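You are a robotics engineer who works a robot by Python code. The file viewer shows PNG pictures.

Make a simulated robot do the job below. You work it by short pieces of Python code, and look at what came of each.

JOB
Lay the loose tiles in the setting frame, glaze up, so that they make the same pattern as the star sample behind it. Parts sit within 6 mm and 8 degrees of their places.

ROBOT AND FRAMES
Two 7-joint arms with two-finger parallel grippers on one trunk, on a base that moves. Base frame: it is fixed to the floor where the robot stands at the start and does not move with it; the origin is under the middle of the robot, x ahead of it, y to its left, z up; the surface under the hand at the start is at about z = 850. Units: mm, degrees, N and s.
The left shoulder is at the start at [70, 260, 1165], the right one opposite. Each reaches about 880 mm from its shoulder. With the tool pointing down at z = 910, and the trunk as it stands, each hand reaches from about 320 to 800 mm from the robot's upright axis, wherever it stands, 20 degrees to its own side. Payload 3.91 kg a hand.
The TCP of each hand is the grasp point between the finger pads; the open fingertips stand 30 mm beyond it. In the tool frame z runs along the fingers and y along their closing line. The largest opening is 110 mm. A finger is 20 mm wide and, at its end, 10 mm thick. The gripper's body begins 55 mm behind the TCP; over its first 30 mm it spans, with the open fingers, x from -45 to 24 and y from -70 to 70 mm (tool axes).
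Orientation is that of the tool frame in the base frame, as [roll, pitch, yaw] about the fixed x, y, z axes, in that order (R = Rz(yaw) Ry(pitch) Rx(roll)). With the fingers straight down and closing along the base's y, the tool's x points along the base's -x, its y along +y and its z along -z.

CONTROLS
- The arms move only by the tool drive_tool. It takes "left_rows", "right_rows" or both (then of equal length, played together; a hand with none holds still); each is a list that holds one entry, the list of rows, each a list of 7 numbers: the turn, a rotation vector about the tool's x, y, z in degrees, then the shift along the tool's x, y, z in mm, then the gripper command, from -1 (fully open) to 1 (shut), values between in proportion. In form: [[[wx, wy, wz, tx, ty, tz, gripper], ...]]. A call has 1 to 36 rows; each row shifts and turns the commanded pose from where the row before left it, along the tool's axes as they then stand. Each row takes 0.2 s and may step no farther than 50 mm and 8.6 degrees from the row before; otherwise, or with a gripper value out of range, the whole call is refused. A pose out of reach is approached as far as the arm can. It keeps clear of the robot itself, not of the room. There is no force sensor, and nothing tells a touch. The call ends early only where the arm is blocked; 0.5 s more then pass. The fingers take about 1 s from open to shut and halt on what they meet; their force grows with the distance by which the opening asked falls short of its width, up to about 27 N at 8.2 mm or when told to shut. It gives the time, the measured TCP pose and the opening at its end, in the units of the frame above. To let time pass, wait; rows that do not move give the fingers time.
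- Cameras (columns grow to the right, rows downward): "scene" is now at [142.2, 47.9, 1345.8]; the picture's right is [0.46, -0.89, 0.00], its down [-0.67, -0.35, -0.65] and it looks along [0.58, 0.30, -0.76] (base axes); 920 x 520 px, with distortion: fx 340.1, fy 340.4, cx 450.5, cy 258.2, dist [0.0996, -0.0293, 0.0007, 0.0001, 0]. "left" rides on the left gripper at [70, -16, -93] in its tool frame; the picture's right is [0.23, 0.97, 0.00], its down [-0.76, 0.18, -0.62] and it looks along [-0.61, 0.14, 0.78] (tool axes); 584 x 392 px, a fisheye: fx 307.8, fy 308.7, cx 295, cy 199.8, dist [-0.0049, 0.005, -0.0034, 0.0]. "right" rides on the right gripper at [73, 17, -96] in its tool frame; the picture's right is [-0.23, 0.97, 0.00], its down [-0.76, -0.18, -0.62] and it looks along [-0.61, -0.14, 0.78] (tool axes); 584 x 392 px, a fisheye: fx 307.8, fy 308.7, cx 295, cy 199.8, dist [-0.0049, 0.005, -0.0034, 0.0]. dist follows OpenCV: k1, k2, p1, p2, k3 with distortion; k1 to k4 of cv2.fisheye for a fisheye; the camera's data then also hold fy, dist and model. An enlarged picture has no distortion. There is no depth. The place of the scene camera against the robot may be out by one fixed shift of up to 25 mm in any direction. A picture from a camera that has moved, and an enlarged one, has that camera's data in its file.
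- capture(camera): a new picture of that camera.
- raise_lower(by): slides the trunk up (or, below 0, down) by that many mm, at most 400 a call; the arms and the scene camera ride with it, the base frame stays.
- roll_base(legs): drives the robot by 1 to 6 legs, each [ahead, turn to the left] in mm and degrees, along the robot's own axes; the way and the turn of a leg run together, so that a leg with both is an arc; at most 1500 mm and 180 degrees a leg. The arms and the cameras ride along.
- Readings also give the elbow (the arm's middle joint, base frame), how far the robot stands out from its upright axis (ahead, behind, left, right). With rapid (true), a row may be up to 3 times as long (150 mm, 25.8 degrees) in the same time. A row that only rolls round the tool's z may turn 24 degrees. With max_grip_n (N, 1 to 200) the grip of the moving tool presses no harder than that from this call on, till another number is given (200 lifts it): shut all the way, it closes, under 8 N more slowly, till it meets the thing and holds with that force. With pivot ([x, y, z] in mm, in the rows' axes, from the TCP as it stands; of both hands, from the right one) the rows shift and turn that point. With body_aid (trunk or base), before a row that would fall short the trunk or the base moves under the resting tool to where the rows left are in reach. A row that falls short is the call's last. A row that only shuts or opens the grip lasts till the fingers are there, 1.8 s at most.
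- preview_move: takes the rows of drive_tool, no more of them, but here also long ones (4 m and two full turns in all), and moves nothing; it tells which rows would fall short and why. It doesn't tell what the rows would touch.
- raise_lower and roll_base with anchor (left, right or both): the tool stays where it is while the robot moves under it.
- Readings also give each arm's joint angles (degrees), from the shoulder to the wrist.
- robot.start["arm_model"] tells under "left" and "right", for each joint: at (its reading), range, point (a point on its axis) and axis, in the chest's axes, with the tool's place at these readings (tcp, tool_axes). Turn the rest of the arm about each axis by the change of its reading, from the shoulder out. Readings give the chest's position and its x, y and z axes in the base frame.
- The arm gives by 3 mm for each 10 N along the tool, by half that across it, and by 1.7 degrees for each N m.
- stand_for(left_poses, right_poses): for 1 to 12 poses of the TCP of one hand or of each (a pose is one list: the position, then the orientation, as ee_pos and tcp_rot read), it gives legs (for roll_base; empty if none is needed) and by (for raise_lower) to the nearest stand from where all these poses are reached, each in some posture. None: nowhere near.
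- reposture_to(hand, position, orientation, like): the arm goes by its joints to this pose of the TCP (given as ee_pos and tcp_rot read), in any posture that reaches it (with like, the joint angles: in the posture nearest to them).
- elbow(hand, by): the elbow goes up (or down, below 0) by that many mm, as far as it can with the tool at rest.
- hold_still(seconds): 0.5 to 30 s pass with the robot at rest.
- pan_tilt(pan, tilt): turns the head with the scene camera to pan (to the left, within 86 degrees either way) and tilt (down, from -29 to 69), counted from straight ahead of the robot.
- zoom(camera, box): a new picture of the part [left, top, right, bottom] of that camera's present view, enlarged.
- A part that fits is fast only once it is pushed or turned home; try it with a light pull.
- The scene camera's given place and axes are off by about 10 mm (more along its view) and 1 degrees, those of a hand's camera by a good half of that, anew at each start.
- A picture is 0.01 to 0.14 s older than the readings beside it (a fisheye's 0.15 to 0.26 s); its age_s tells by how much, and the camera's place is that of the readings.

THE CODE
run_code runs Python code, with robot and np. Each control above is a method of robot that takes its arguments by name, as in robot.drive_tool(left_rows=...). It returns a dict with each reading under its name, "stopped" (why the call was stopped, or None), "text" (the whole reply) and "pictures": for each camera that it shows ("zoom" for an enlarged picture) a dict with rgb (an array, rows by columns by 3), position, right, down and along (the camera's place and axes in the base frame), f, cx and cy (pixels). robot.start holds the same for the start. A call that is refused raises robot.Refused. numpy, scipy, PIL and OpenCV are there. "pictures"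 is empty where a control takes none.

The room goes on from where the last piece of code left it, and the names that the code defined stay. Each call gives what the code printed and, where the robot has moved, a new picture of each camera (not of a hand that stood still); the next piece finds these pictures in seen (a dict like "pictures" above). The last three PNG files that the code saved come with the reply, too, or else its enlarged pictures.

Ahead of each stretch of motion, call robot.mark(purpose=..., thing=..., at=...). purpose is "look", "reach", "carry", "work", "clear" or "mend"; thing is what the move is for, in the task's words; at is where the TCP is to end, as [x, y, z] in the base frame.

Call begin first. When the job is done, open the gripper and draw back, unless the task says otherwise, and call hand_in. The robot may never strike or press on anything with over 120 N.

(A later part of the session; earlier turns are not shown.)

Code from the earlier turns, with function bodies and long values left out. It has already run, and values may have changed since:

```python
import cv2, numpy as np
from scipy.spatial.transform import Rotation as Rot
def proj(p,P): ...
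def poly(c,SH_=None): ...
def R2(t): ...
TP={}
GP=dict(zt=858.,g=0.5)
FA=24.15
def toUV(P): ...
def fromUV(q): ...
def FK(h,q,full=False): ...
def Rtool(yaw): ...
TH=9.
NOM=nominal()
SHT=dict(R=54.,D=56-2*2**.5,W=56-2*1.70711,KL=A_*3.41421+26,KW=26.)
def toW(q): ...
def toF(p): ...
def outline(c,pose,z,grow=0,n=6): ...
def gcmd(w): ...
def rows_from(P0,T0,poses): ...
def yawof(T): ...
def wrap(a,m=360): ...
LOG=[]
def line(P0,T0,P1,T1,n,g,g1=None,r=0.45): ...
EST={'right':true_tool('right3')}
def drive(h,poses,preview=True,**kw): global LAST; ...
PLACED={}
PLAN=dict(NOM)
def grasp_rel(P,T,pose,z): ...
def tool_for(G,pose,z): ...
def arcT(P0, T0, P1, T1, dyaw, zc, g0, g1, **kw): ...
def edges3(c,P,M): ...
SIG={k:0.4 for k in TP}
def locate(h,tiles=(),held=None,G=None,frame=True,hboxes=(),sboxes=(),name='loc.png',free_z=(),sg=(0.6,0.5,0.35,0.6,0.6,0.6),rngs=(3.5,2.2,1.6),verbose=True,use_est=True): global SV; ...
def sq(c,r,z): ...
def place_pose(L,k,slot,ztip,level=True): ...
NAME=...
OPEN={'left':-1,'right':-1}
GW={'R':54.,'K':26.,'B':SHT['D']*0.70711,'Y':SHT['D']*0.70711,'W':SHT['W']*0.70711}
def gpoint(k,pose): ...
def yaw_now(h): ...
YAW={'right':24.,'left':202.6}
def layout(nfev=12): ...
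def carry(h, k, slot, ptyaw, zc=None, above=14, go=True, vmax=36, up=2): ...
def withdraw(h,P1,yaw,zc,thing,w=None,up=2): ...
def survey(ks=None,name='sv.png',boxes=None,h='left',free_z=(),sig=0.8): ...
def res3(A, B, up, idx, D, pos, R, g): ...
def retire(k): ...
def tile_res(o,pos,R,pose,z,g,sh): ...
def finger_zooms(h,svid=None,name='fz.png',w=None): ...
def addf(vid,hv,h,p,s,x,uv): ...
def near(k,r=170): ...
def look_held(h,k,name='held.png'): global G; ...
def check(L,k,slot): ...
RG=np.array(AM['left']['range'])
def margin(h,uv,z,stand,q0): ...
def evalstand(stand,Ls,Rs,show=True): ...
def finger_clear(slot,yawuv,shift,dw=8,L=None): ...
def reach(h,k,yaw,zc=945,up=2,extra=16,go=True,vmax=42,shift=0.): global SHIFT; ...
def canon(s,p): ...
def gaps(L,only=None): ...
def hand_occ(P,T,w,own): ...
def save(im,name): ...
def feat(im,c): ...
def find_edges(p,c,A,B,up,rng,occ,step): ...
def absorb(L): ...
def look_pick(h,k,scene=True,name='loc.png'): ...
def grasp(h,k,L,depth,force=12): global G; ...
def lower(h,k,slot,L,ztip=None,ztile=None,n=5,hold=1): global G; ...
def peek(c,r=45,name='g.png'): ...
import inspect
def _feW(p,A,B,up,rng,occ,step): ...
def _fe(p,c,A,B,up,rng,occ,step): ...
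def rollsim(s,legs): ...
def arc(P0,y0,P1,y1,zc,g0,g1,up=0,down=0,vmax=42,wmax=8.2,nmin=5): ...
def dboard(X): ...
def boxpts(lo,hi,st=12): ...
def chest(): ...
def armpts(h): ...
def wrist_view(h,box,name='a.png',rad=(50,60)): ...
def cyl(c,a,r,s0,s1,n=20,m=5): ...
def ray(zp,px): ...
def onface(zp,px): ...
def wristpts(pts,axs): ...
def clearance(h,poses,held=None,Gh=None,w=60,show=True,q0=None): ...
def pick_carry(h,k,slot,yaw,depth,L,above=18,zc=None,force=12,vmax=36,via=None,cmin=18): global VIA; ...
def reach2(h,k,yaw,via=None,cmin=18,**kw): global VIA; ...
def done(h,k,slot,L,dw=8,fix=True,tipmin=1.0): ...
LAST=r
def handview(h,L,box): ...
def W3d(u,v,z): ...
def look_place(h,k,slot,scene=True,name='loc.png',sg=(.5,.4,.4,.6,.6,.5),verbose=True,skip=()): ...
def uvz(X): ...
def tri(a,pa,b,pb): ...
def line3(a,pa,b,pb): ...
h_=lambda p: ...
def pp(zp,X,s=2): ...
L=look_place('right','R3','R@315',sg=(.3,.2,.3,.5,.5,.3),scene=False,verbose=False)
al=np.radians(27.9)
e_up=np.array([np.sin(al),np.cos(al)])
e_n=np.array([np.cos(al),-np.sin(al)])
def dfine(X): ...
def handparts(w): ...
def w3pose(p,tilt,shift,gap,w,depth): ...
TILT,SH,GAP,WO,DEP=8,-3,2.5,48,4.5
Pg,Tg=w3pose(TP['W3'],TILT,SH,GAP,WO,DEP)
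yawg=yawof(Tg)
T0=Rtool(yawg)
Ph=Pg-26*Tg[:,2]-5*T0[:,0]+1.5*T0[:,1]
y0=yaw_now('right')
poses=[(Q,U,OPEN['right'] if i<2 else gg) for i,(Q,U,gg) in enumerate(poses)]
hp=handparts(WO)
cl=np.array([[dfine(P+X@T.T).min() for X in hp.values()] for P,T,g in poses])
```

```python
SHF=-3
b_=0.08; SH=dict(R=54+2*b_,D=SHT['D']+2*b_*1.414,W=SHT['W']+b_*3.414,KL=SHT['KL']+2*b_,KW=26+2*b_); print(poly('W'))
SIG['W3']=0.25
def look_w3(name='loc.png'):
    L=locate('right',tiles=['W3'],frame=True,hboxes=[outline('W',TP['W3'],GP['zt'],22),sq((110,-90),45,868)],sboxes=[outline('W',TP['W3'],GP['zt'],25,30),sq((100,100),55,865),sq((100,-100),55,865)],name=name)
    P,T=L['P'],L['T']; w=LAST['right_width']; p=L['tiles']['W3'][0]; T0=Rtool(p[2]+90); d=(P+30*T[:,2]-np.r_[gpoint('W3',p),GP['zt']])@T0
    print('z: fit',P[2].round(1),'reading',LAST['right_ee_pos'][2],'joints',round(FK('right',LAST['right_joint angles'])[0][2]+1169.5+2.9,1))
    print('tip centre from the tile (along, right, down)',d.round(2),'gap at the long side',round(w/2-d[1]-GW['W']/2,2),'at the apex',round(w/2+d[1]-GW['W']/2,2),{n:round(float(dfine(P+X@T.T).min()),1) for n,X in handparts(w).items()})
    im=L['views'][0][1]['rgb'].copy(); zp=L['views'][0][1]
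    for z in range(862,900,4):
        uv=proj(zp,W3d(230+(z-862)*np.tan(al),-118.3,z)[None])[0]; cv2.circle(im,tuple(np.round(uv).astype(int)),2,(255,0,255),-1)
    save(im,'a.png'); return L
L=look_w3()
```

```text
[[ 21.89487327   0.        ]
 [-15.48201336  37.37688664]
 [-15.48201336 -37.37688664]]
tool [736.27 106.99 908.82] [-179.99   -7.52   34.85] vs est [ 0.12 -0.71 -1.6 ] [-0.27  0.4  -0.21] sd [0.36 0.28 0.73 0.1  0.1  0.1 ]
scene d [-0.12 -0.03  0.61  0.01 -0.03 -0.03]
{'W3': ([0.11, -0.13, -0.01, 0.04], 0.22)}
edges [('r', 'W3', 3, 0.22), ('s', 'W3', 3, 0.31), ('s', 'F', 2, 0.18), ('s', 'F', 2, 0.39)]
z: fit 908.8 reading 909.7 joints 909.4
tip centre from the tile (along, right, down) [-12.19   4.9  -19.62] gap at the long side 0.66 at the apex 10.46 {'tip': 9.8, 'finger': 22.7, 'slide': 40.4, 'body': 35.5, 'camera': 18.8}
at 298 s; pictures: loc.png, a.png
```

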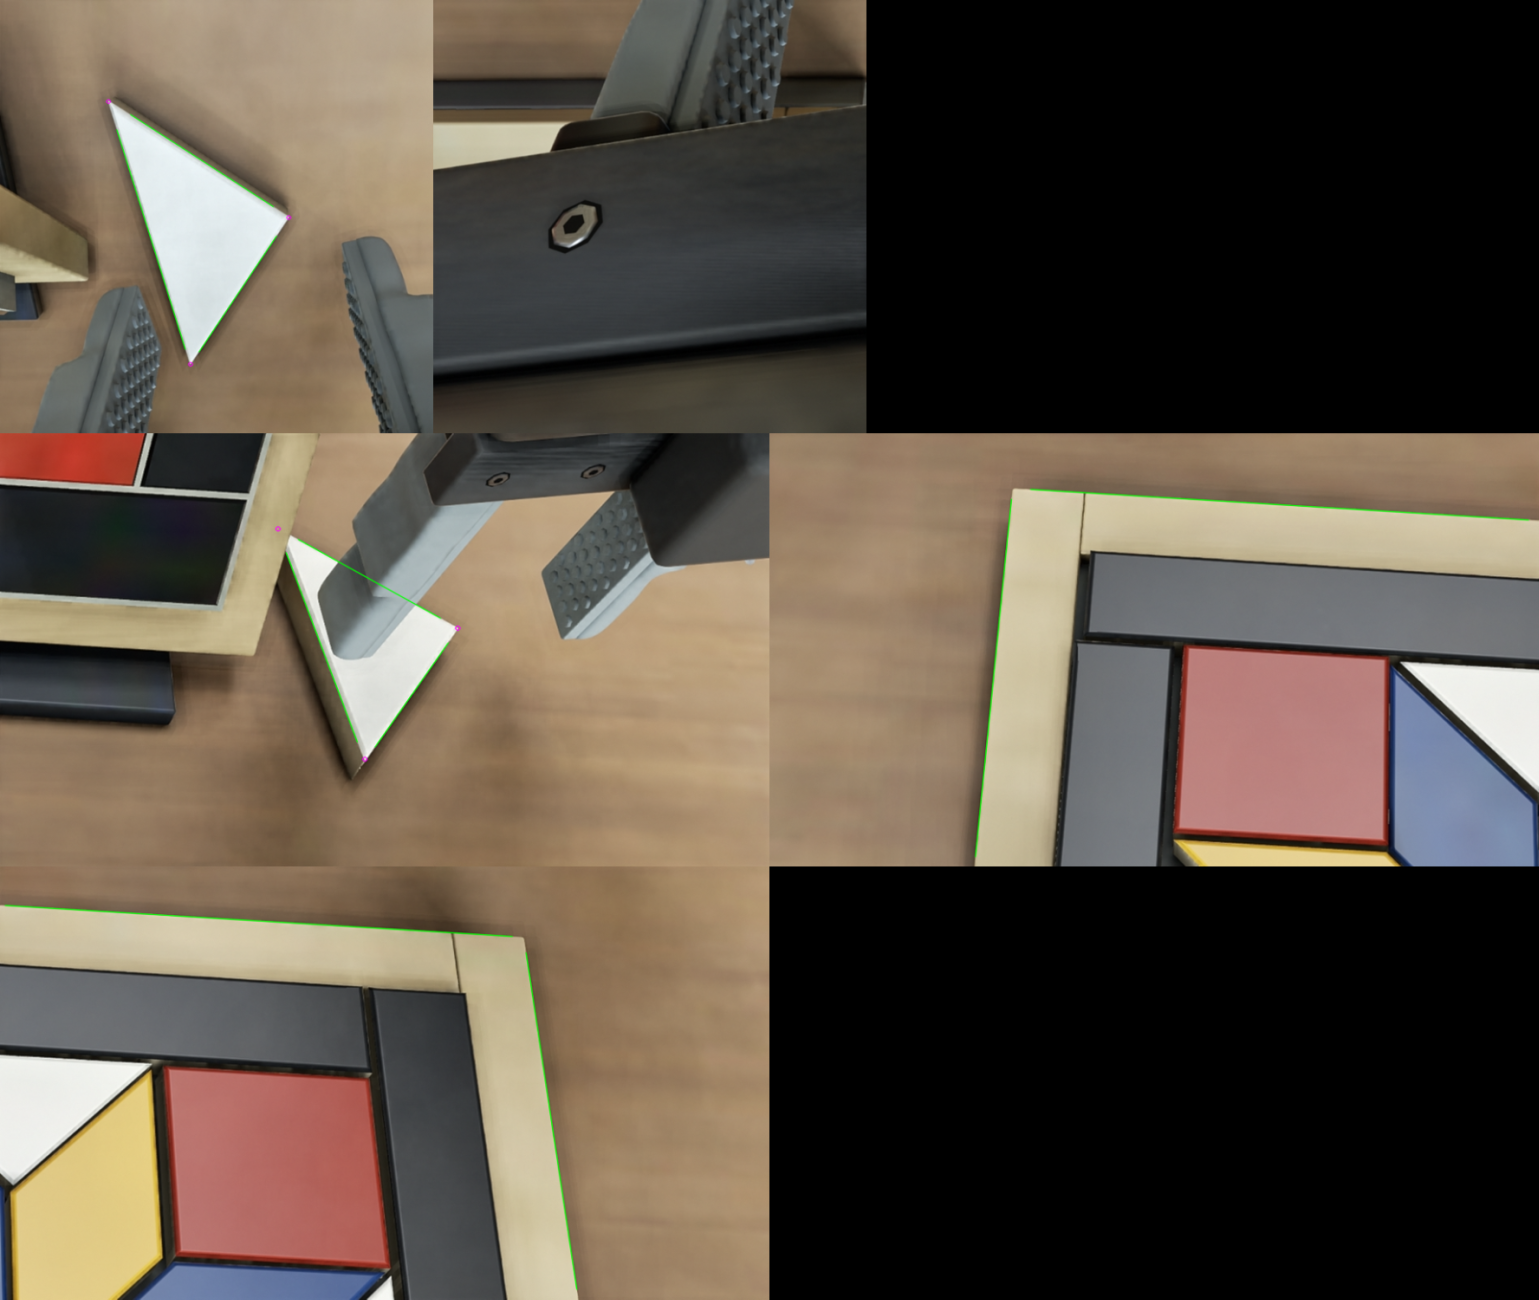

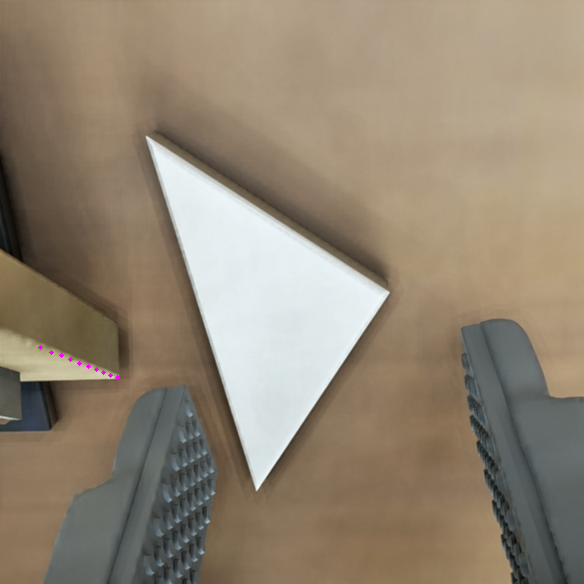

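```python
TP['W3']=L['tiles']['W3'][0]; EST['right']=(L['P']+[0.2,0.15,0.4],L['T']); WO=LAST['right_width']
Pg,Tg=w3pose(TP['W3'],TILT,SHF,GAP,WO,DEP); Pm=Pg-8.5*Tg[:,2]
poses=line(*EST['right'],Pm,Tg,5,OPEN['right']); poses.append(poses[-1]); hp=handparts(WO)
print([round(float(min(dfine(P+X@T.T).min() for X in hp.values())),1) for P,T,g in poses])
drive('right',poses,preview=False)
L=look_w3(None)
```

```text
[8.7, 6.2, 5.0, 4.9, 4.9, 4.9]
6 rows; right pos [742.7 114.8 893.7] rot [180.0, -8.2, 35.4] w 48.3 q [102.3, 16.7, -114.9, 91.9, -63.3, 4.6, -37.3] t 299.4 stopped None err [1.1 1.9 0.6] [ 0.12 -0.16  0.35]
tool [741.29 113.69 893.62] [179.91  -8.13  35.36] vs est [-0.28  0.74  0.53] [-0.   -0.15  0.3 ] sd [0.36 0.27 0.7  0.1  0.1  0.1 ]
scene d [-0.2  -0.03  0.68  0.01 -0.02 -0.02]
{'W3': ([0.03, -0.13, 0.06, 0.03], 0.22)}
edges [('r', 'W3', 3, 0.05), ('s', 'W3', 3, 0.28), ('s', 'F', 2, 0.19), ('s', 'F', 2, 0.33)]
z: fit 893.6 reading 893.7 joints 892.6
tip centre from the tile (along, right, down) [-3.88  2.19 -4.46] gap at the long side 3.37 at the apex 7.74 {'tip': 4.1, 'finger': 8.9, 'slide': 27.2, 'body': 22.3, 'camera': 14.4}
at 299 s; pictures: scene, right, a.png
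```

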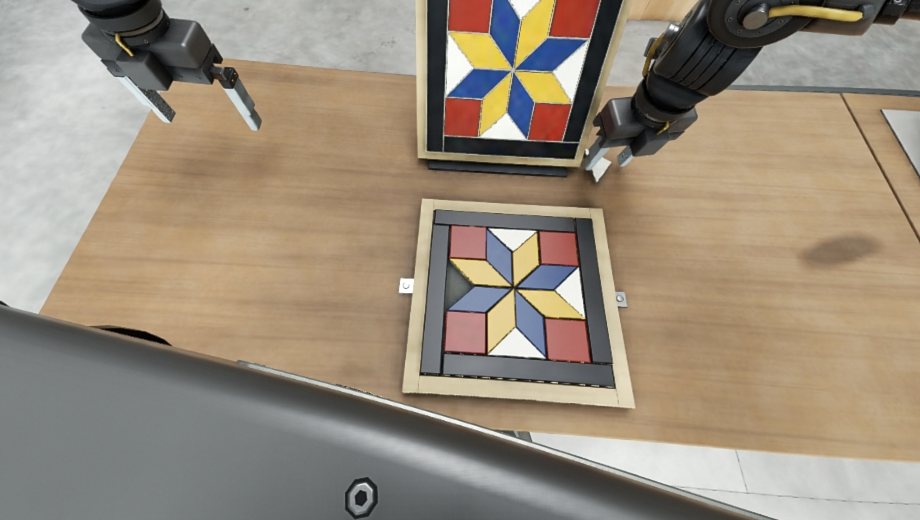

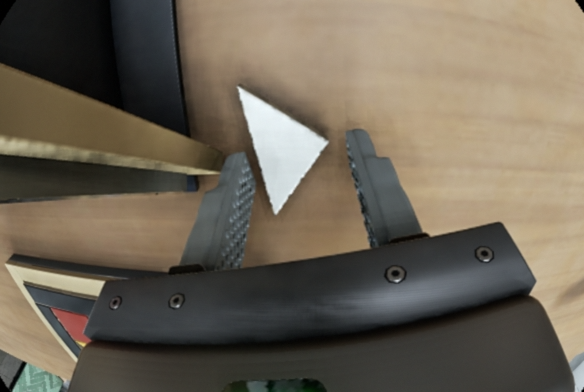

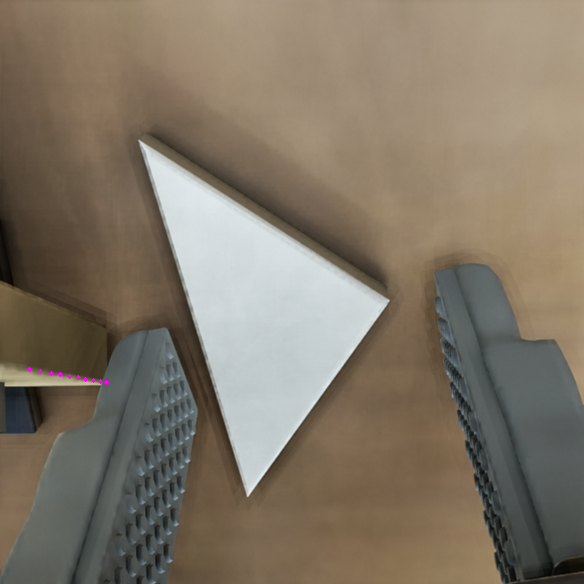

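```python
TP['W3']=L['tiles']['W3'][0]; EST['right']=(L['P'],L['T'])
Pg,Tg=w3pose(TP['W3'],TILT,SHF,2.6,WO,DEP)
poses=line(*EST['right'],Pg,Tg,3,OPEN['right']); print([round(float(min(dfine(P+X@T.T).min() for X in hp.values())),1) for P,T,g in poses])
poses+=[poses[-1]]+[(Pg,Tg,1.0)]*3
drive('right',poses,preview=False,max_grip_n=12); OPEN['right']=1.0
T0=Rtool(yawof(Tg)); TP['W3']=TP['W3']+np.r_[((WO/2-GW['W']/2-2.6)*T0[:,1])[:2],0]
G=grasp_rel(Pg,Tg,TP['W3'],GP['zt']); print(G['o'].round(2),LAST['right_width'])
H=locate('right',held='W3',G=G,frame=False,hboxes=[outline('W',TP['W3'],GP['zt'],8,12)],sboxes=[outline('W',TP['W3'],GP['zt'],20,25)],sg=(1,.8,.7,.4,.4,.8)); print(H['G']['o'])
```

```text
[4.6, 4.7, 3.8]
7 rows; right pos [742.9 113.7 885.5] rot [-180.0, -8.2, 34.9] w 36.8 q [101.4, 16.6, -115.1, 91.3, -63.0, 3.9, -37.3] t 301.8 stopped None err [0.4 0.1 0.8] [ 0.11 -0.16 -0.2 ]
[ 3.6  -3.19 25.96] 36.8
tool [741.51 113.89 886.49] [179.93  -8.15  34.85] vs est [-1.01  0.32  1.81] [ 0.03 -0.17 -0.26] sd [0.75 0.7  0.84 0.1  0.1  0.1 ]
scene d [ 0.32  0.08  0.14 -0.    0.02 -0.01]
held d [-0.13  0.46 -0.03 -0.11  0.05  0.21] sd [0.36 0.17 0.53 0.38 0.37 0.27] uv [ 240.73 -155.67] ang -79.52 bottom above floor -9.96 tilt [-0.23  0.11] depth 4.07
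{}
edges [('r', 'W3', 3, 0.1), ('s', 'W3', 3, 0.21)]
[ 3.47128427 -2.73286078 25.92980981]
at 302 s; pictures: scene, right, loc.png
```

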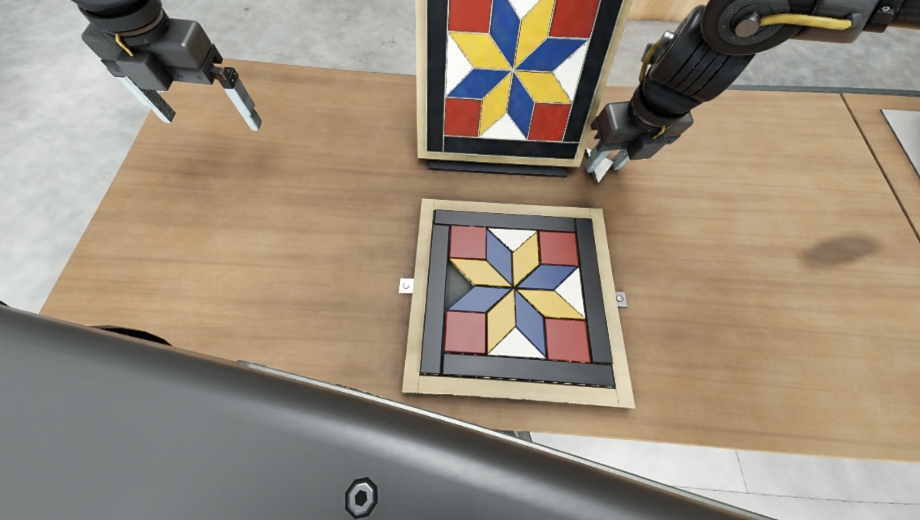

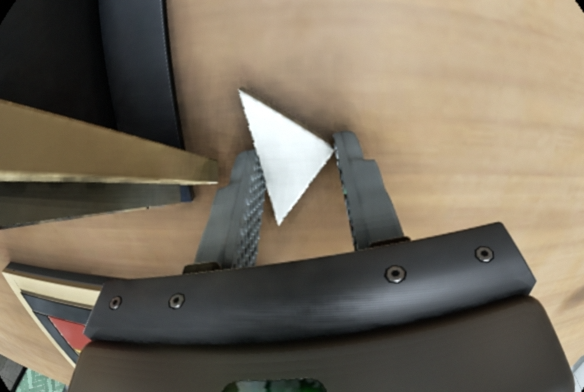

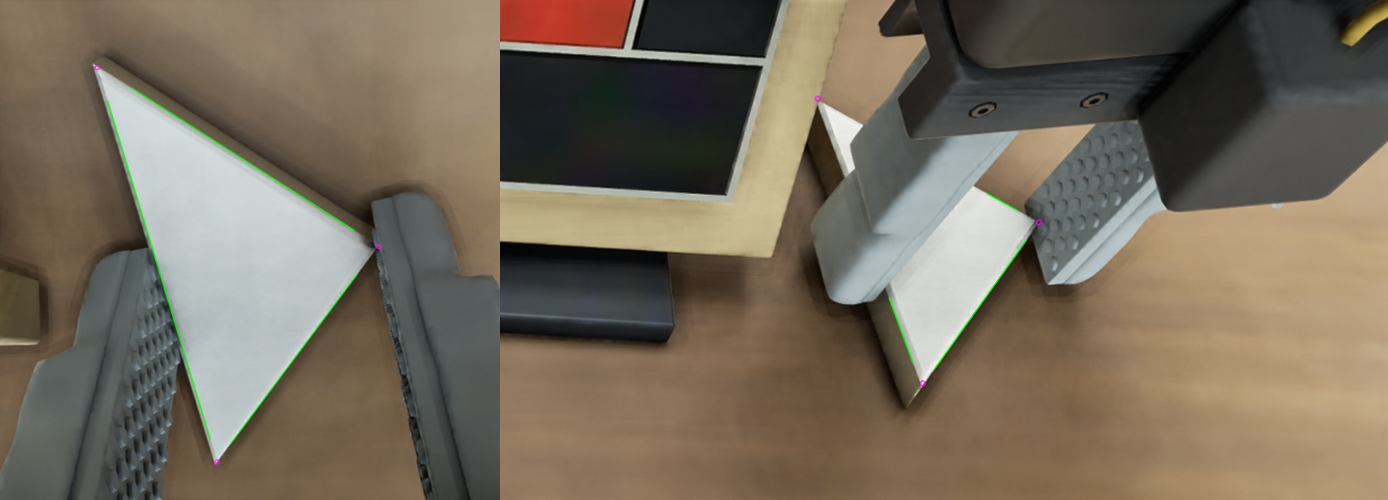

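```python
G=H['G']; VIA=(70,-195)
try:
    poses=carry('right','W3','W@90',24,zc=928,above=18,vmax=32,go=False); hp=handparts(37); hp['camera']=boxpts([20,-9,-145],[106,42,-83],8)
    def tilepts(P,T):
        V=edges3('W',P+T@G['o'],T@G['M'])[0]; V=np.concatenate([V+(np.roll(V,-1,0)-V)*t for t in np.linspace(0,1,25)]); return np.r_[V,V-[0,0,9]]
    cl=np.array([[dfine(P+X@T.T).min() for X in hp.values()]+[dfine(tilepts(P,T)).min()] for P,T,g in poses]); print(np.c_[[np.r_[toUV(P),P[2]] for P,T,g in poses],cl].round(0)[:12]); clearance('right',poses)
    assert cl.min()>7
    carry('right','W3','W@90',24,zc=928,above=18,vmax=32)
finally: VIA=None
assert abs(LAST['right_width']-GW['W'])<2
L=look_place('right','W3','W@90'); check(L,'W3','W@90')
```

```text
[[ 235. -160.  887.   10.    8.   27.   18.   16.   21.]
 [ 235. -160.  899.   10.   12.   31.   24.   15.   20.]
 [ 234. -161.  914.   11.   18.   37.   31.   15.   18.]
 [ 228. -162.  925.   16.   29.   47.   42.   17.   17.]
 [ 212. -164.  928.   29.   41.   61.   56.   23.   20.]
 [ 188. -164.  928.   47.   59.   81.   77.   39.   26.]
 [ 158. -159.  928.   60.   82.  105.  102.   59.   44.]
 [ 129. -146.  928.   78.   98.  129.  126.   78.   53.]
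 [ 103. -128.  928.   99.  116.  148.  146.   98.   69.]
 [  81. -106.  928.  119.  134.  163.  164.  115.   89.]
 [  61.  -81.  928.  137.  151.  178.  176.  131.  106.]
 [  45.  -54.  928.  153.  166.  191.  187.  145.  122.]]
clearance to the board {'fingers': (0, 0), 'body': (16, 0), 'camera': (17, 2), 'j5': (120, 0), 'j6': (72, 0), 'j7': (38, 0), 'forearm': (163, 0)} joint margin 5 q end [ 109.  -18. -102.  125.  -70.   -2.   41.]
21 rows; right pos [425.2 233.2 914.3] rot [-179.5, -8.0, 24.1] w 36.8 q [108.0, -17.9, -102.3, 125.3, -70.5, -2.4, 40.7] t 306.1 stopped None err [ 0.2  1.4 -0.2] [0.4  0.13 0.03]
tool [425.7  232.51 914.11] [-179.53   -8.03   23.98] vs est [ 0.67  0.66 -0.35] [ 0.38  0.09 -0.09] sd [0.11 0.09 0.1  0.04 0.06 0.04]
scene d [ 0.03  0.4   0.45  0.05 -0.03 -0.02]
held d [ 0.37 -0.35 -0.37  0.21 -0.27 -0.09] sd [0.24 0.14 0.35 0.56 0.55 0.26] uv [ 1.93 81.03] ang -90.19 bottom above floor 18.09 tilt [ 0.19 -0.59] depth 4.44
{'K4': ([0.01, 0.17, 0.04, -0.03], 0.16), 'R4': ([0.07, 0.09, -0.09, -0.01], 0.1), 'K2': ([0.1, -0.19, 0.01, -0.02], 0.13), 'K3': ([0.01, 0.03, 0.0, -0.0], 0.14), 'B4': ([0.33, 0.05, -0.17, -0.06], 0.11), 'Y2': ([-0.0, 0.68, -0.53, -0.01], 0.14), 'B3': ([0.13, -0.09, -0.0, 0.02], 0.14), 'Y3': ([0.05, 0.05, 0.09, 0.0], 0.13), 'R2': ([-0.28, -0.05, -0.02, 0.11], 0.1), 'W4': ([0.01, 0.01, 0.02, 0.0], 0.16), 'W2': ([-0.16, 0.31, 0.01, -0.06], 0.19), 'K1': ([0.0, 0.0, 0.0, -0.0], 0.25), 'Y1': ([-0.05, -0.16, 0.1, 0.12], 0.1), 'R1': ([-0.21, 0.01, -0.17, 0.09], 0.1), 'W1': ([-0.2, -0.29, 0.02, 0.02], 0.19), 'B2': ([-0.35, -0.36, -0.12, 0.03], 0.11), 'B1': ([0.19, 0.15, -0.14, 0.03], 0.12), 'Y4': ([0.02, -0.01, -0.24, 0.04], 0.12), 'R3': ([-0.07, -0.72, 0.18, 0.01], 0.12)}
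edges [('r', 'K2', 1, 0.02), ('r', 'B3', 2, 0.04), ('r', 'R2', 2, 0.58), ('r', 'Y1', 4, 0.12), ('r', 'R1', 2, 0.07), ('r', 'B2', 1, 0.07), ('r', 'W3', 3, 0.37), ('r', 'F', 1, 0.25), ('r', 'K2', 1, 0.02), ('r', 'B3', 1, 0.11), ('r', 'Y1', 4, 0.12), ('r', 'R1', 3, 0.19), ('r', 'B2', 2, 0.31), ('r', 'W3', 2, 0.27), ('r', 'F', 1, 0.31), ('r', 'R4', 2, 0.06), ('r', 'B4', 2, 0.13), ('r', 'Y2', 4, 0.24), ('r', 'B3', 2, 0.06), ('r', 'Y3', 2, 0.31), ('r', 'W2', 1, 0.1), ('r', 'Y1', 3, 0.15), ('r', 'R1', 2, 0.11), ('r', 'W1', 2, 0.36), ('r', 'B2', 4, 0.3), ('r', 'B1', 4, 0.15), ('r', 'Y4', 4, 0.18), ('r', 'R3', 2, 0.05), ('r', 'K2', 1, 0.02), ('r', 'R1', 1, 0.13), ('r', 'W3', 1, 0.2), ('r', 'F', 1, 0.36), ('r', 'K4', 1, 0.06), ('r', 'R4', 3, 0.33), ('r', 'B4', 2, 0.07), ('r', 'Y2', 4, 0.22), ('r', 'W2', 3, 0.37), ('r', 'B1', 4, 0.17), ('r', 'Y4', 2, 0.05), ('r', 'R3', 2, 0.04), ('r', 'F', 1, 0.47), ('s', 'K2', 2, 0.12), ('s', 'K3', 1, 0.02), ('s', 'B3', 1, 0.03), ('s', 'Y3', 3, 0.12), ('s', 'R2', 4, 0.19), ('s', 'W4', 2, 0.16), ('s', 'F', 2, 0.41), ('s', 'K4', 1, 0.05), ('s', 'R4', 4, 0.26), ('s', 'K3', 2, 0.03), ('s', 'B4', 3, 0.23), ('s', 'Y3', 2, 0.07), ('s', 'W4', 3, 0.23), ('s', 'F', 2, 0.55), ('s', 'K4', 2, 0.06), ('s', 'B1', 1, 0.13), ('s', 'Y4', 1, 0.09), ('s', 'R3', 4, 0.5), ('s', 'F', 2, 0.47)]
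off plan [1.23 0.83 0.03] gaps {'Y@67': 2.2, 'B@112': 3.7, 'K@90': 1.0, 'R@45': 3.4, 'R@135': 5.1} tip over tile tops 12.85 underside 18.09
at 306 s; pictures: scene, right, loc.png
```

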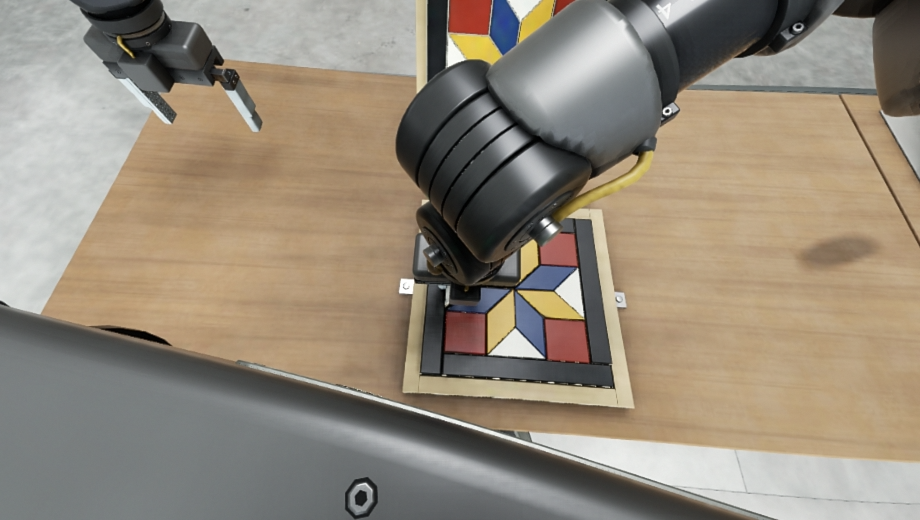

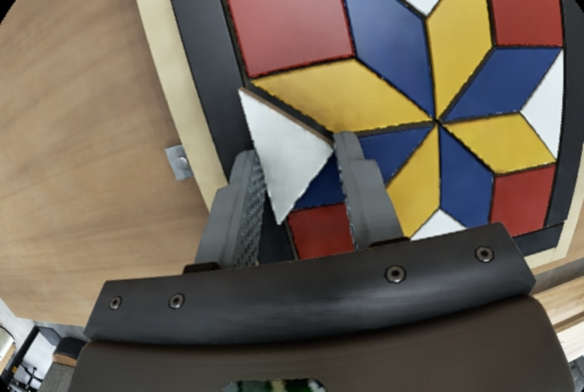

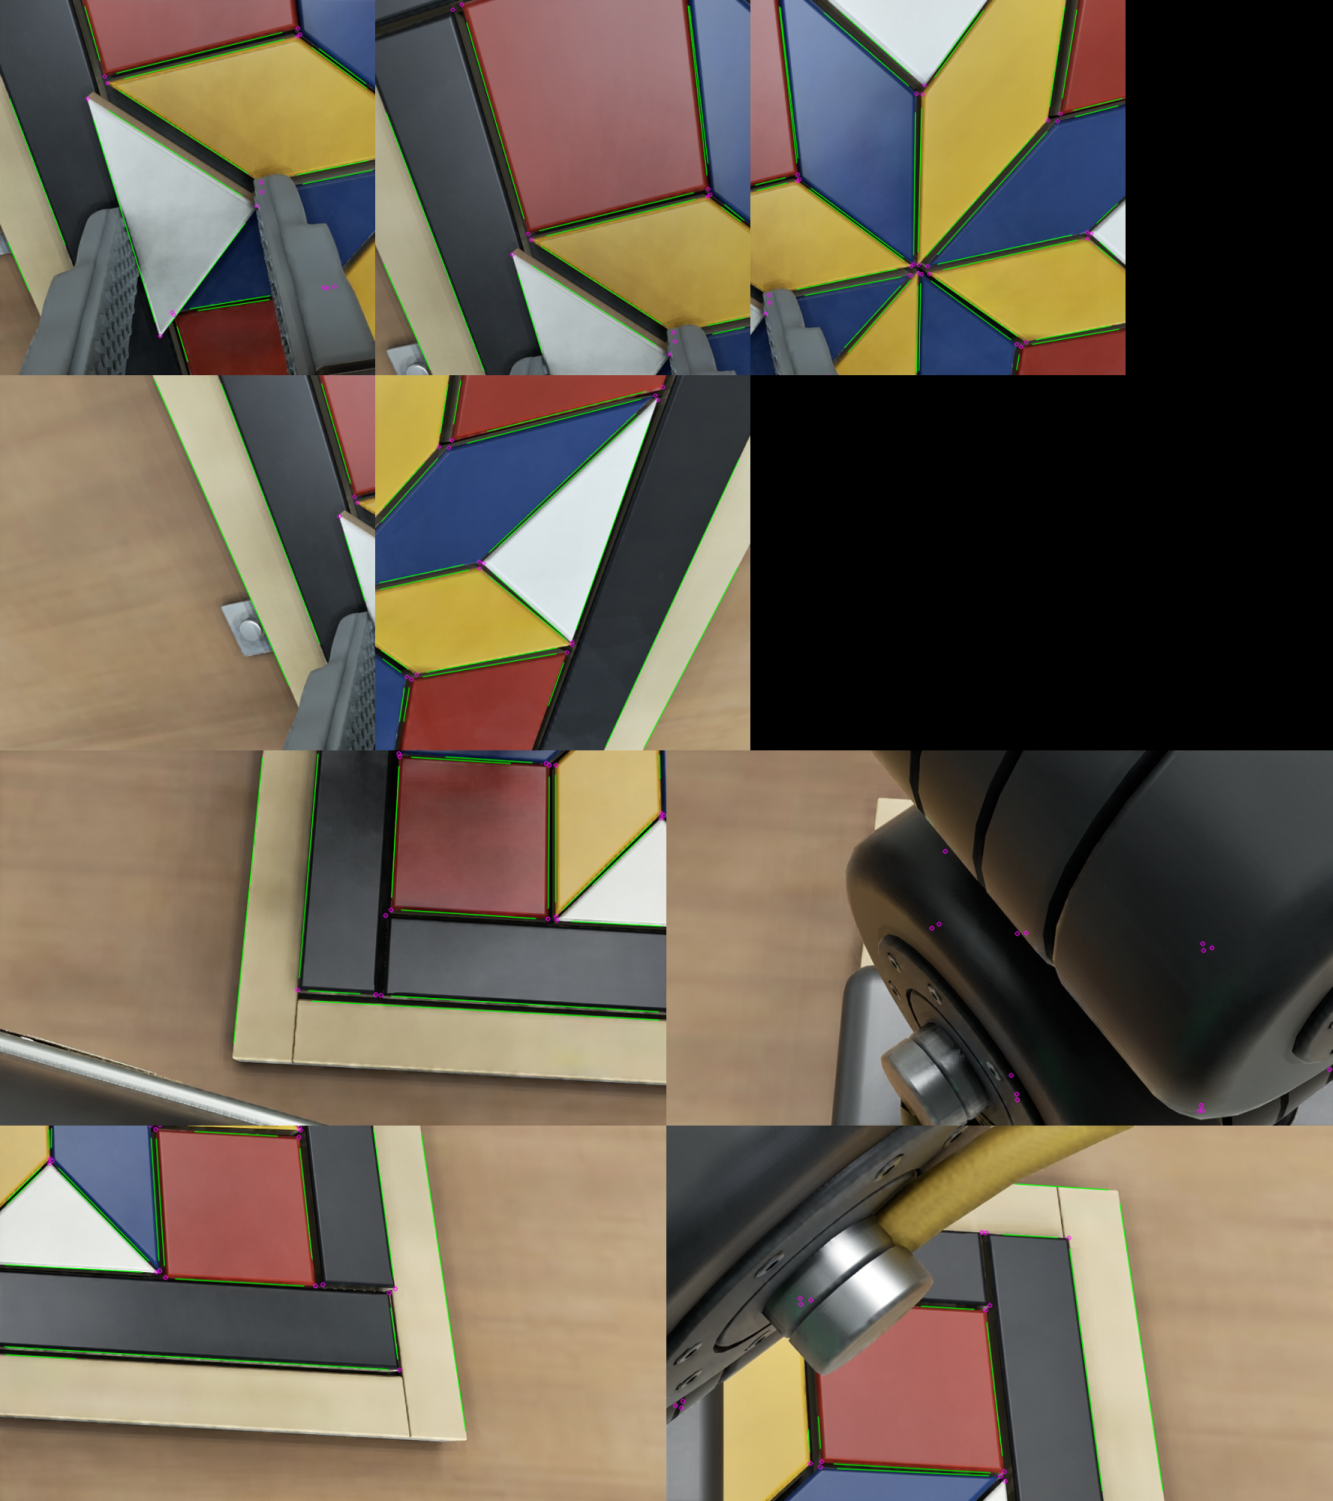

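```python
absorb(L); layout(); print(PLAN['W@90'],NOM['W@90']); PLAN['W@90'][0]+=0.4; check(L,'W3','W@90')
tr_=LOG[-1]['to'][0][:2]-LOG[-1]['frm'][0][:2]; tr_=tr_/np.linalg.norm(tr_)*0.3
EST['right']=(L['P']-np.r_[tr_,0],L['T']); G=L['G']
P1,T1,tp=place_pose(L,'W3','W@90',GP['zf']+TH+2.7-0.29,level=False)
poses=line(*EST['right'],P1,T1,5,1.0); poses.append(poses[-1])
robot.mark(purpose='carry',thing=NAME['W'],at=[float(x) for x in P1]); drive('right',poses,preview=False)
L=look_place('right','W3','W@90',sg=(.3,.2,.3,.5,.5,.3),scene=False,verbose=False); e,g=check(L,'W3','W@90'); print(L['x'][12:18].round(2))
print('lowest tip corner over tops',min((L['P']+L['T']@[x,y,30])[2] for x in(-10,10) for y in(-24,24))-GP['zf']-TH)
```

```text
[  0.77826153  79.9437025  269.77365089] [  0.       79.19576 270.     ]
off plan [0.75 1.08 0.03] gaps {'Y@67': 2.2, 'B@112': 3.7, 'K@90': 1.0, 'R@45': 3.4, 'R@135': 5.1} tip over tile tops 12.85 underside 18.09
6 rows; right pos [426.  231.3 904.2] rot [-179.5, -8.0, 24.1] w 36.8 q [106.7, -18.4, -103.6, 125.1, -70.4, -3.9, 40.7] t 307.4 stopped None err [0.5 0.1 0.5] [0.02 0.03 0.15]
off plan [-0.16  0.36  0.12] gaps {'Y@67': 2.5, 'B@112': 2.6, 'K@90': 1.7, 'R@45': 3.9, 'R@135': 4.1} tip over tile tops 2.15 underside 7.58
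[ 0.1  -0.01 -0.17  0.1  -0.19 -0.02]
lowest tip corner over tops 0.8149568401275928
at 307 s; pictures: scene, right, loc.png
```

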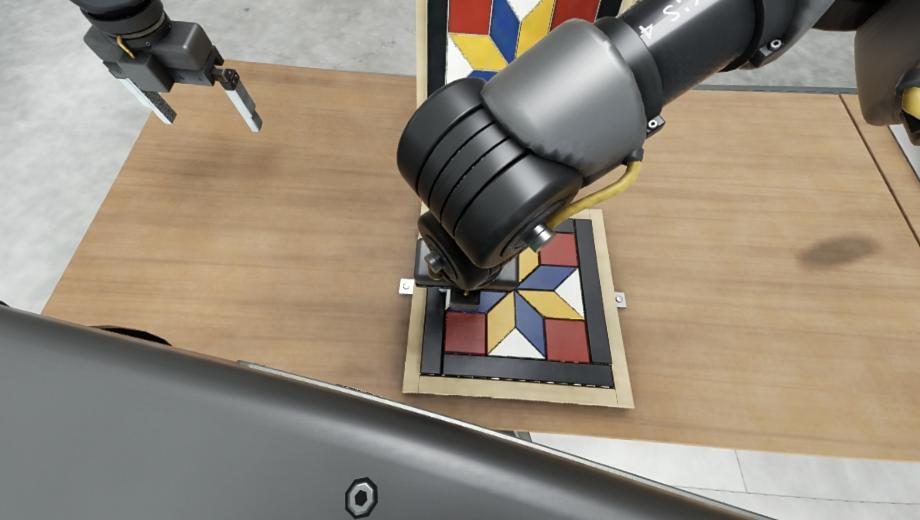

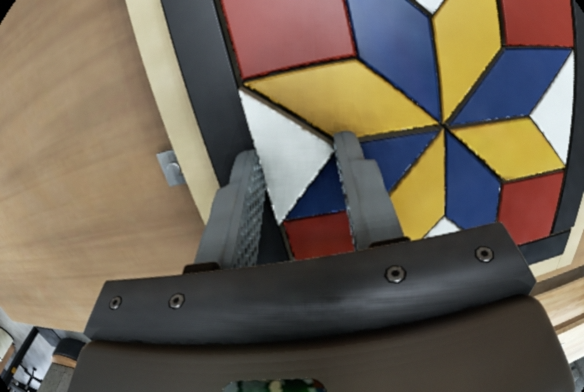

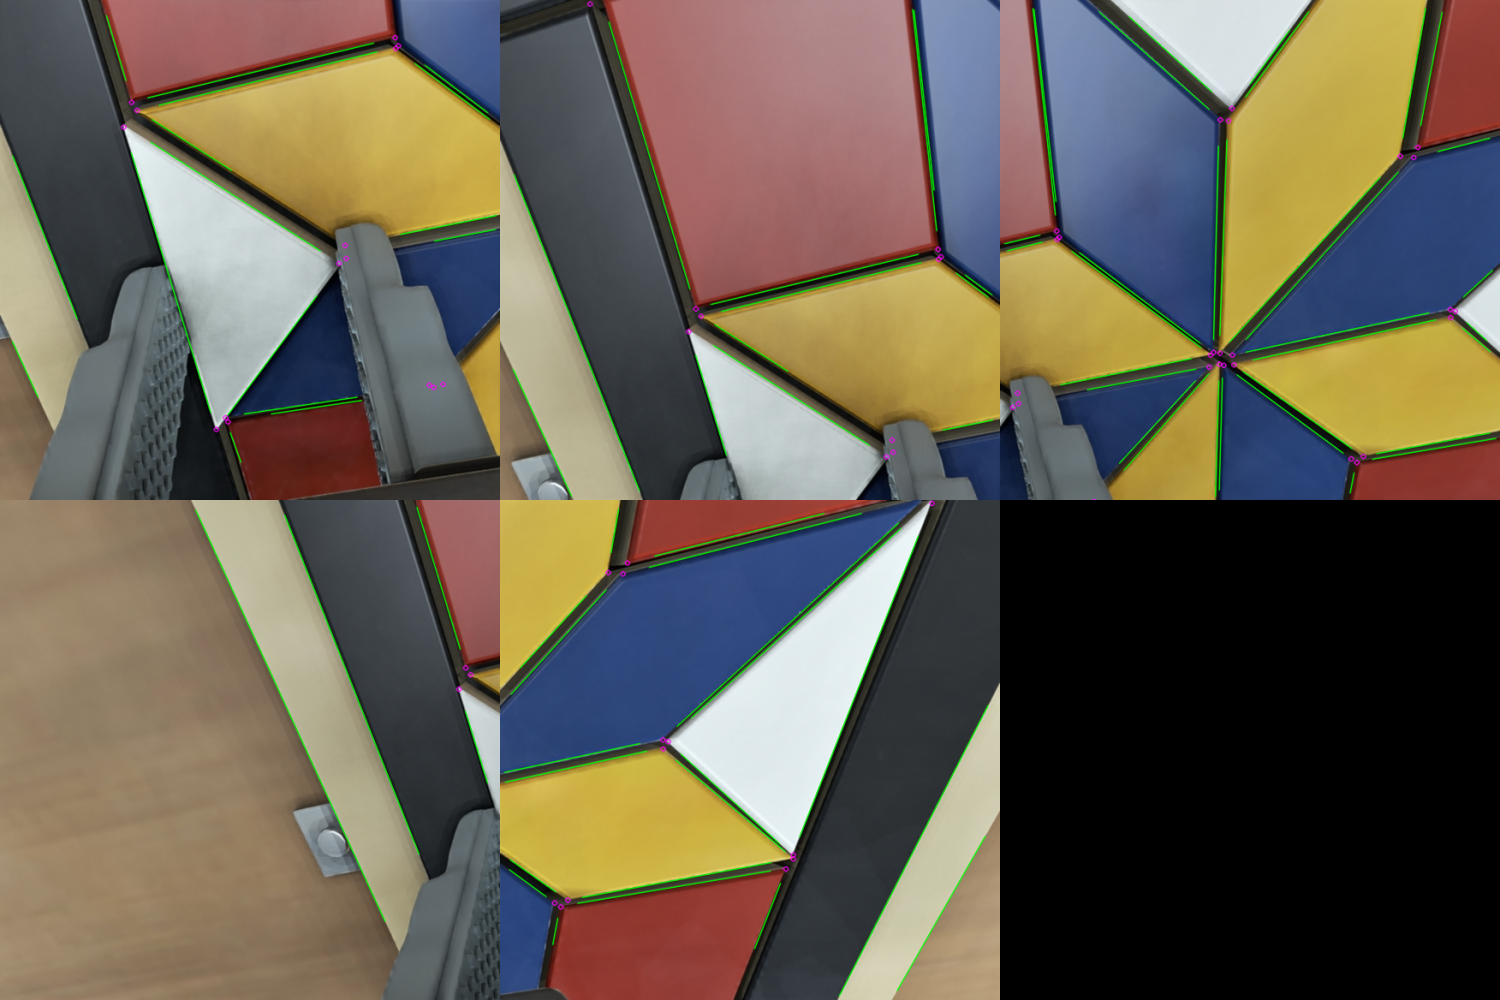

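```python
done('right','W3','W@90',L,dw=7,fix=False,tipmin=None)
P,T=EST['right']
def Wb(x0,x1,y0,y1): return np.array([np.r_[(P+T@[x,y,0])[:2],871] for x in(x0,x1) for y in(y0,y1)])
L=locate('right',tiles=list(PLACED.values()),free_z=('W3',),hboxes=[Wb(-45,45,-45,45),Wb(25,100,-40,40),Wb(-30,70,35,120),Wb(-60,40,110,230)],verbose=False)
p,dz,sd=L['tiles']['W3']; print((toF(p)-NOM['W@90']).round(2),dz,sd)
```

```text
1 rows; right pos [426.1 231.5 904.1] rot [-179.5, -8.0, 24.1] w 44.0 q [106.7, -18.4, -103.6, 125.0, -70.4, -3.9, 40.6] t 308.0 stopped None err [1.  0.1 0.7] [-0.06 -0.01  0.07]
[   1.39   -0.52 -360.2 ] 1.2656872758260718 [0.32264406 0.14976058 0.23035403 0.73949793]
at 308 s; pictures: scene, right, loc.png
```

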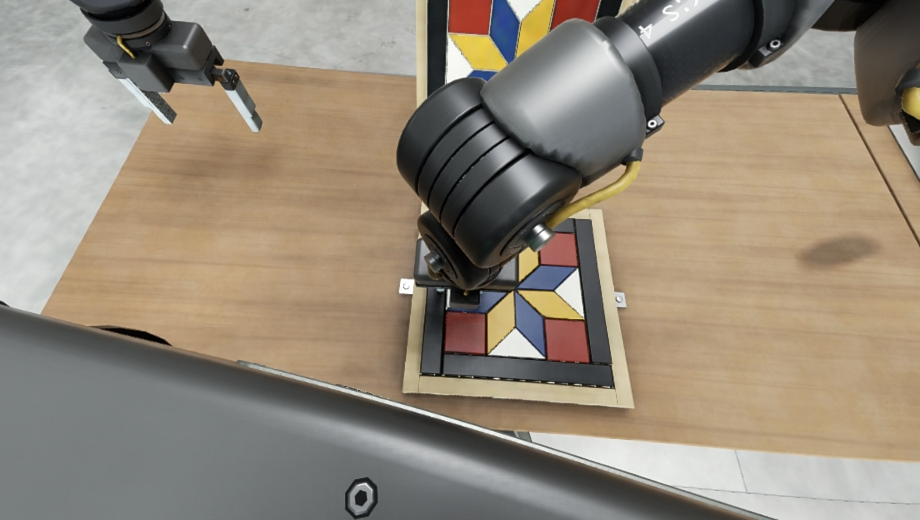

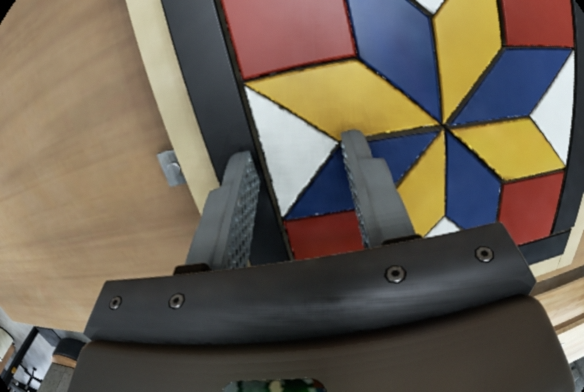

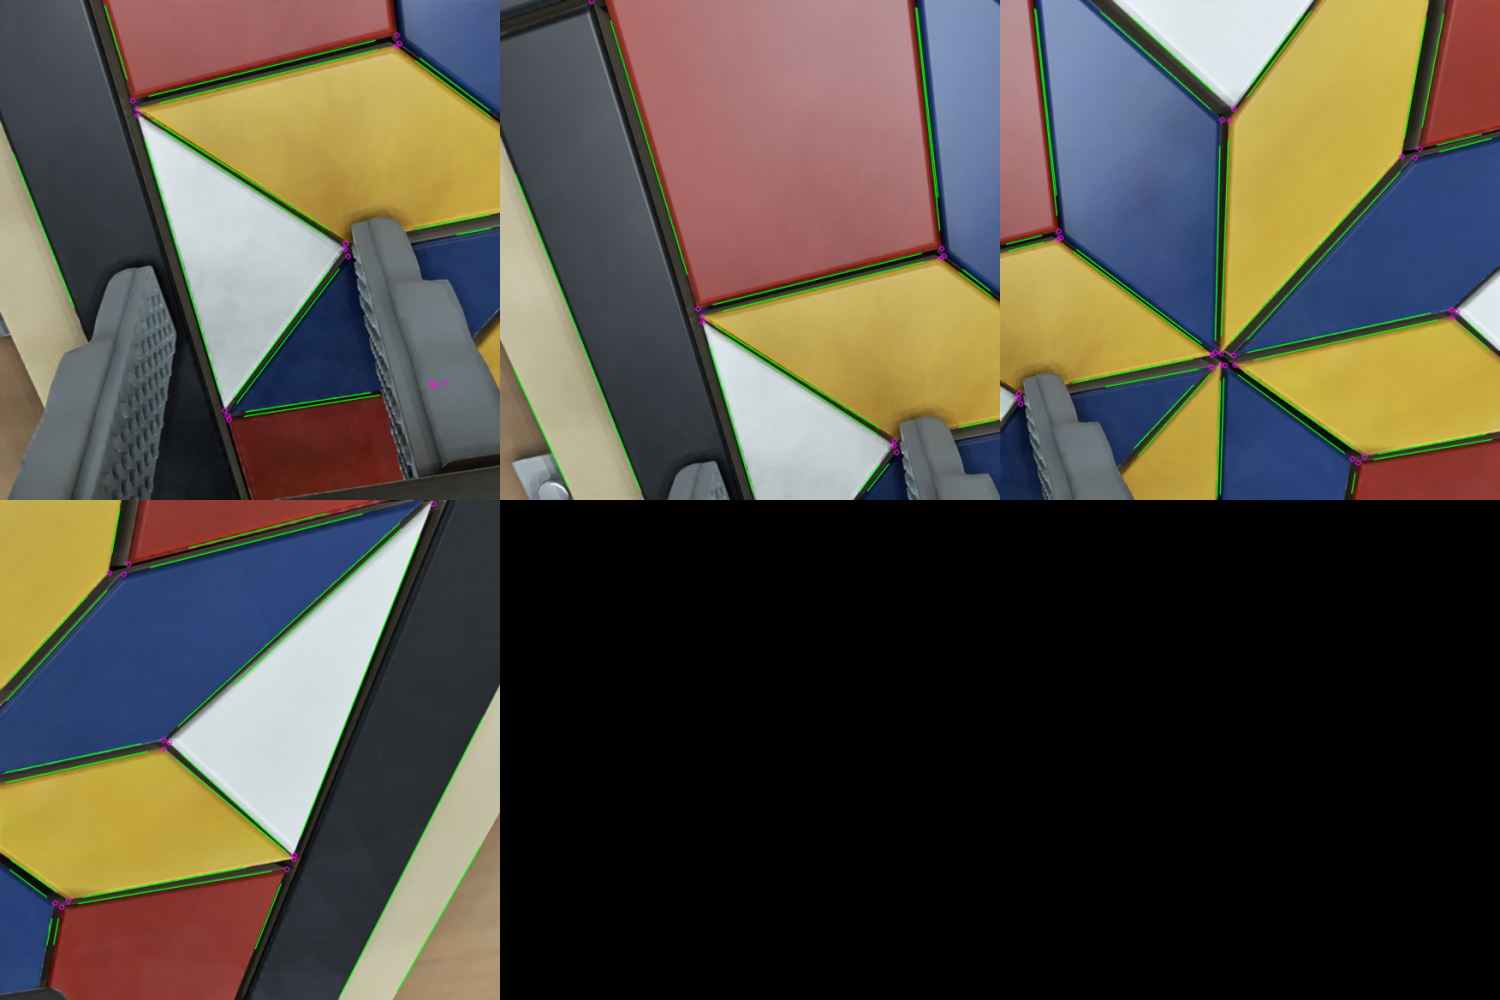

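```python
P1=np.r_[fromUV(np.array([90.,-400.])),960]; y0=yaw_now('right')
poses=arcT(*EST['right'],P1,Rtool(0),0-y0,960,OPEN['right'],-1,up=2,down=0); poses=[(Q,U,OPEN['right'] if i<3 else gg) for i,(Q,U,gg) in enumerate(poses)]
assert clearance('right',poses,w=110)>40
robot.mark(purpose='clear',thing=NAME['W'],at=[float(x) for x in P1]); drive('right',poses); YAW['right']=0; OPEN['right']=-1
S=survey(h='right',boxes=[sq((a,b),80,870) for a in(70,-70) for b in(70,-70)])
```

```text
clearance to the board {'fingers': (155, 11), 'body': (186, 11), 'camera': (167, 9), 'j5': (303, 10), 'j6': (262, 11), 'j7': (224, 10), 'forearm': (278, 0)} joint margin 4 q end [ 114.   53. -116.  108.  -80.   12.  -24.]
19 rows; right pos [ 705.9 -164.4  962.9] rot [179.9, -0.2, 0.1] w 109.8 q [120.3, 51.6, -124.8, 109.4, -74.4, 13.7, -23.2] t 312.4 stopped None err [-2.3  0.   2.9] [-0.1 -0.2  0.1]
K4 K@270 off nominal [-1.09  0.32  0.04] moved [-1.65  0.64  0.08] dz -0.03 sd [0.27 0.21 0.09 0.12] edges 3
R4 R@225 off nominal [-0.06  0.61  0.19] moved [-0.03  0.76 -0.03] dz 0.04 sd [0.2  0.19 0.14 0.12] edges 7
K2 K@90 off nominal [1.8  0.71 0.08] moved [0.82 0.16 0.22] dz 0.0 sd [0.22 0.19 0.08 0.12] edges 3
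K3 K@180 off nominal [ 1.5   2.54 -0.07] moved [0.27 1.49 0.02] dz -0.01 sd [0.2  0.25 0.07 0.12] edges 3
B4 B@202 off nominal [0.49 0.44 0.26] moved [-0.23  0.49 -0.07] dz -0.0 sd [0.18 0.18 0.1  0.12] edges 12
Y2 Y@247 off nominal [-0.3  -1.06  1.31] moved [-0.2   0.51  0.05] dz 0.02 sd [0.18 0.19 0.1  0.12] edges 13
B3 B@112 off nominal [-0.08  0.57 -0.65] moved [ 0.3  -0.39 -0.21] dz 0.02 sd [0.18 0.18 0.09 0.12] edges 14
Y3 Y@157 off nominal [ 1.15 -0.89  0.6 ] moved [ 0.26  0.25 -0.04] dz -0.0 sd [0.19 0.17 0.09 0.12] edges 12
R2 R@135 off nominal [ 1.59 -0.81  0.03] moved [ 1.03  0.02 -0.04] dz 0.02 sd [0.18 0.2  0.14 0.12] edges 7
W4 W@180 off nominal [ 1.4  -0.09  0.29] moved [ 0.38  0.32 -0.08] dz 0.0 sd [0.22 0.26 0.26 0.12] edges 6
W2 W@270 off nominal [0.53 0.64 0.26] moved [-0.33  0.91  0.02] dz -0.0 sd [0.25 0.21 0.27 0.12] edges 9
K1 K@0 off nominal [-0.66  0.71 -0.15] moved [-1.96  1.61 -0.01] dz -0.01 sd [0.21 0.23 0.09 0.12] edges 3
Y1 Y@67 off nominal [0.74 0.59 0.05] moved [-0.4  -0.17  0.31] dz 0.02 sd [0.18 0.19 0.1  0.12] edges 14
R1 R@45 off nominal [ 0.67 -0.39  0.13] moved [-0.47 -0.4   0.23] dz 0.01 sd [0.21 0.19 0.17 0.12] edges 7
W1 W@0 off nominal [-0.53  0.15  0.24] moved [-0.68 -0.04 -0.06] dz -0.01 sd [0.24 0.26 0.28 0.12] edges 6
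B2 B@22 off nominal [-0.21  1.3   0.11] moved [-0.42 -0.11  0.01] dz 0.0 sd [0.19 0.18 0.09 0.12] edges 12
B1 B@292 off nominal [-0.39  0.44  0.53] moved [-0.86  0.65 -0.01] dz 0.04 sd [0.19 0.18 0.1  0.12] edges 14
Y4 Y@337 off nominal [-0.83  1.84  0.12] moved [-0.66  0.25  0.09] dz 0.0 sd [0.19 0.17 0.09 0.12] edges 12
R3 R@315 off nominal [-0.71  0.65  0.22] moved [-1.14  0.37 -0.04] dz 0.03 sd [0.2  0.2  0.16 0.12] edges 7
W3 W@90 off nominal [ 0.89 -0.41 -0.06] moved [ 0.51 -1.44  0.05] dz 0.0 sd [0.22 0.2  0.28 0.12] edges 10
at 312 s; pictures: scene, right, sv.png
```

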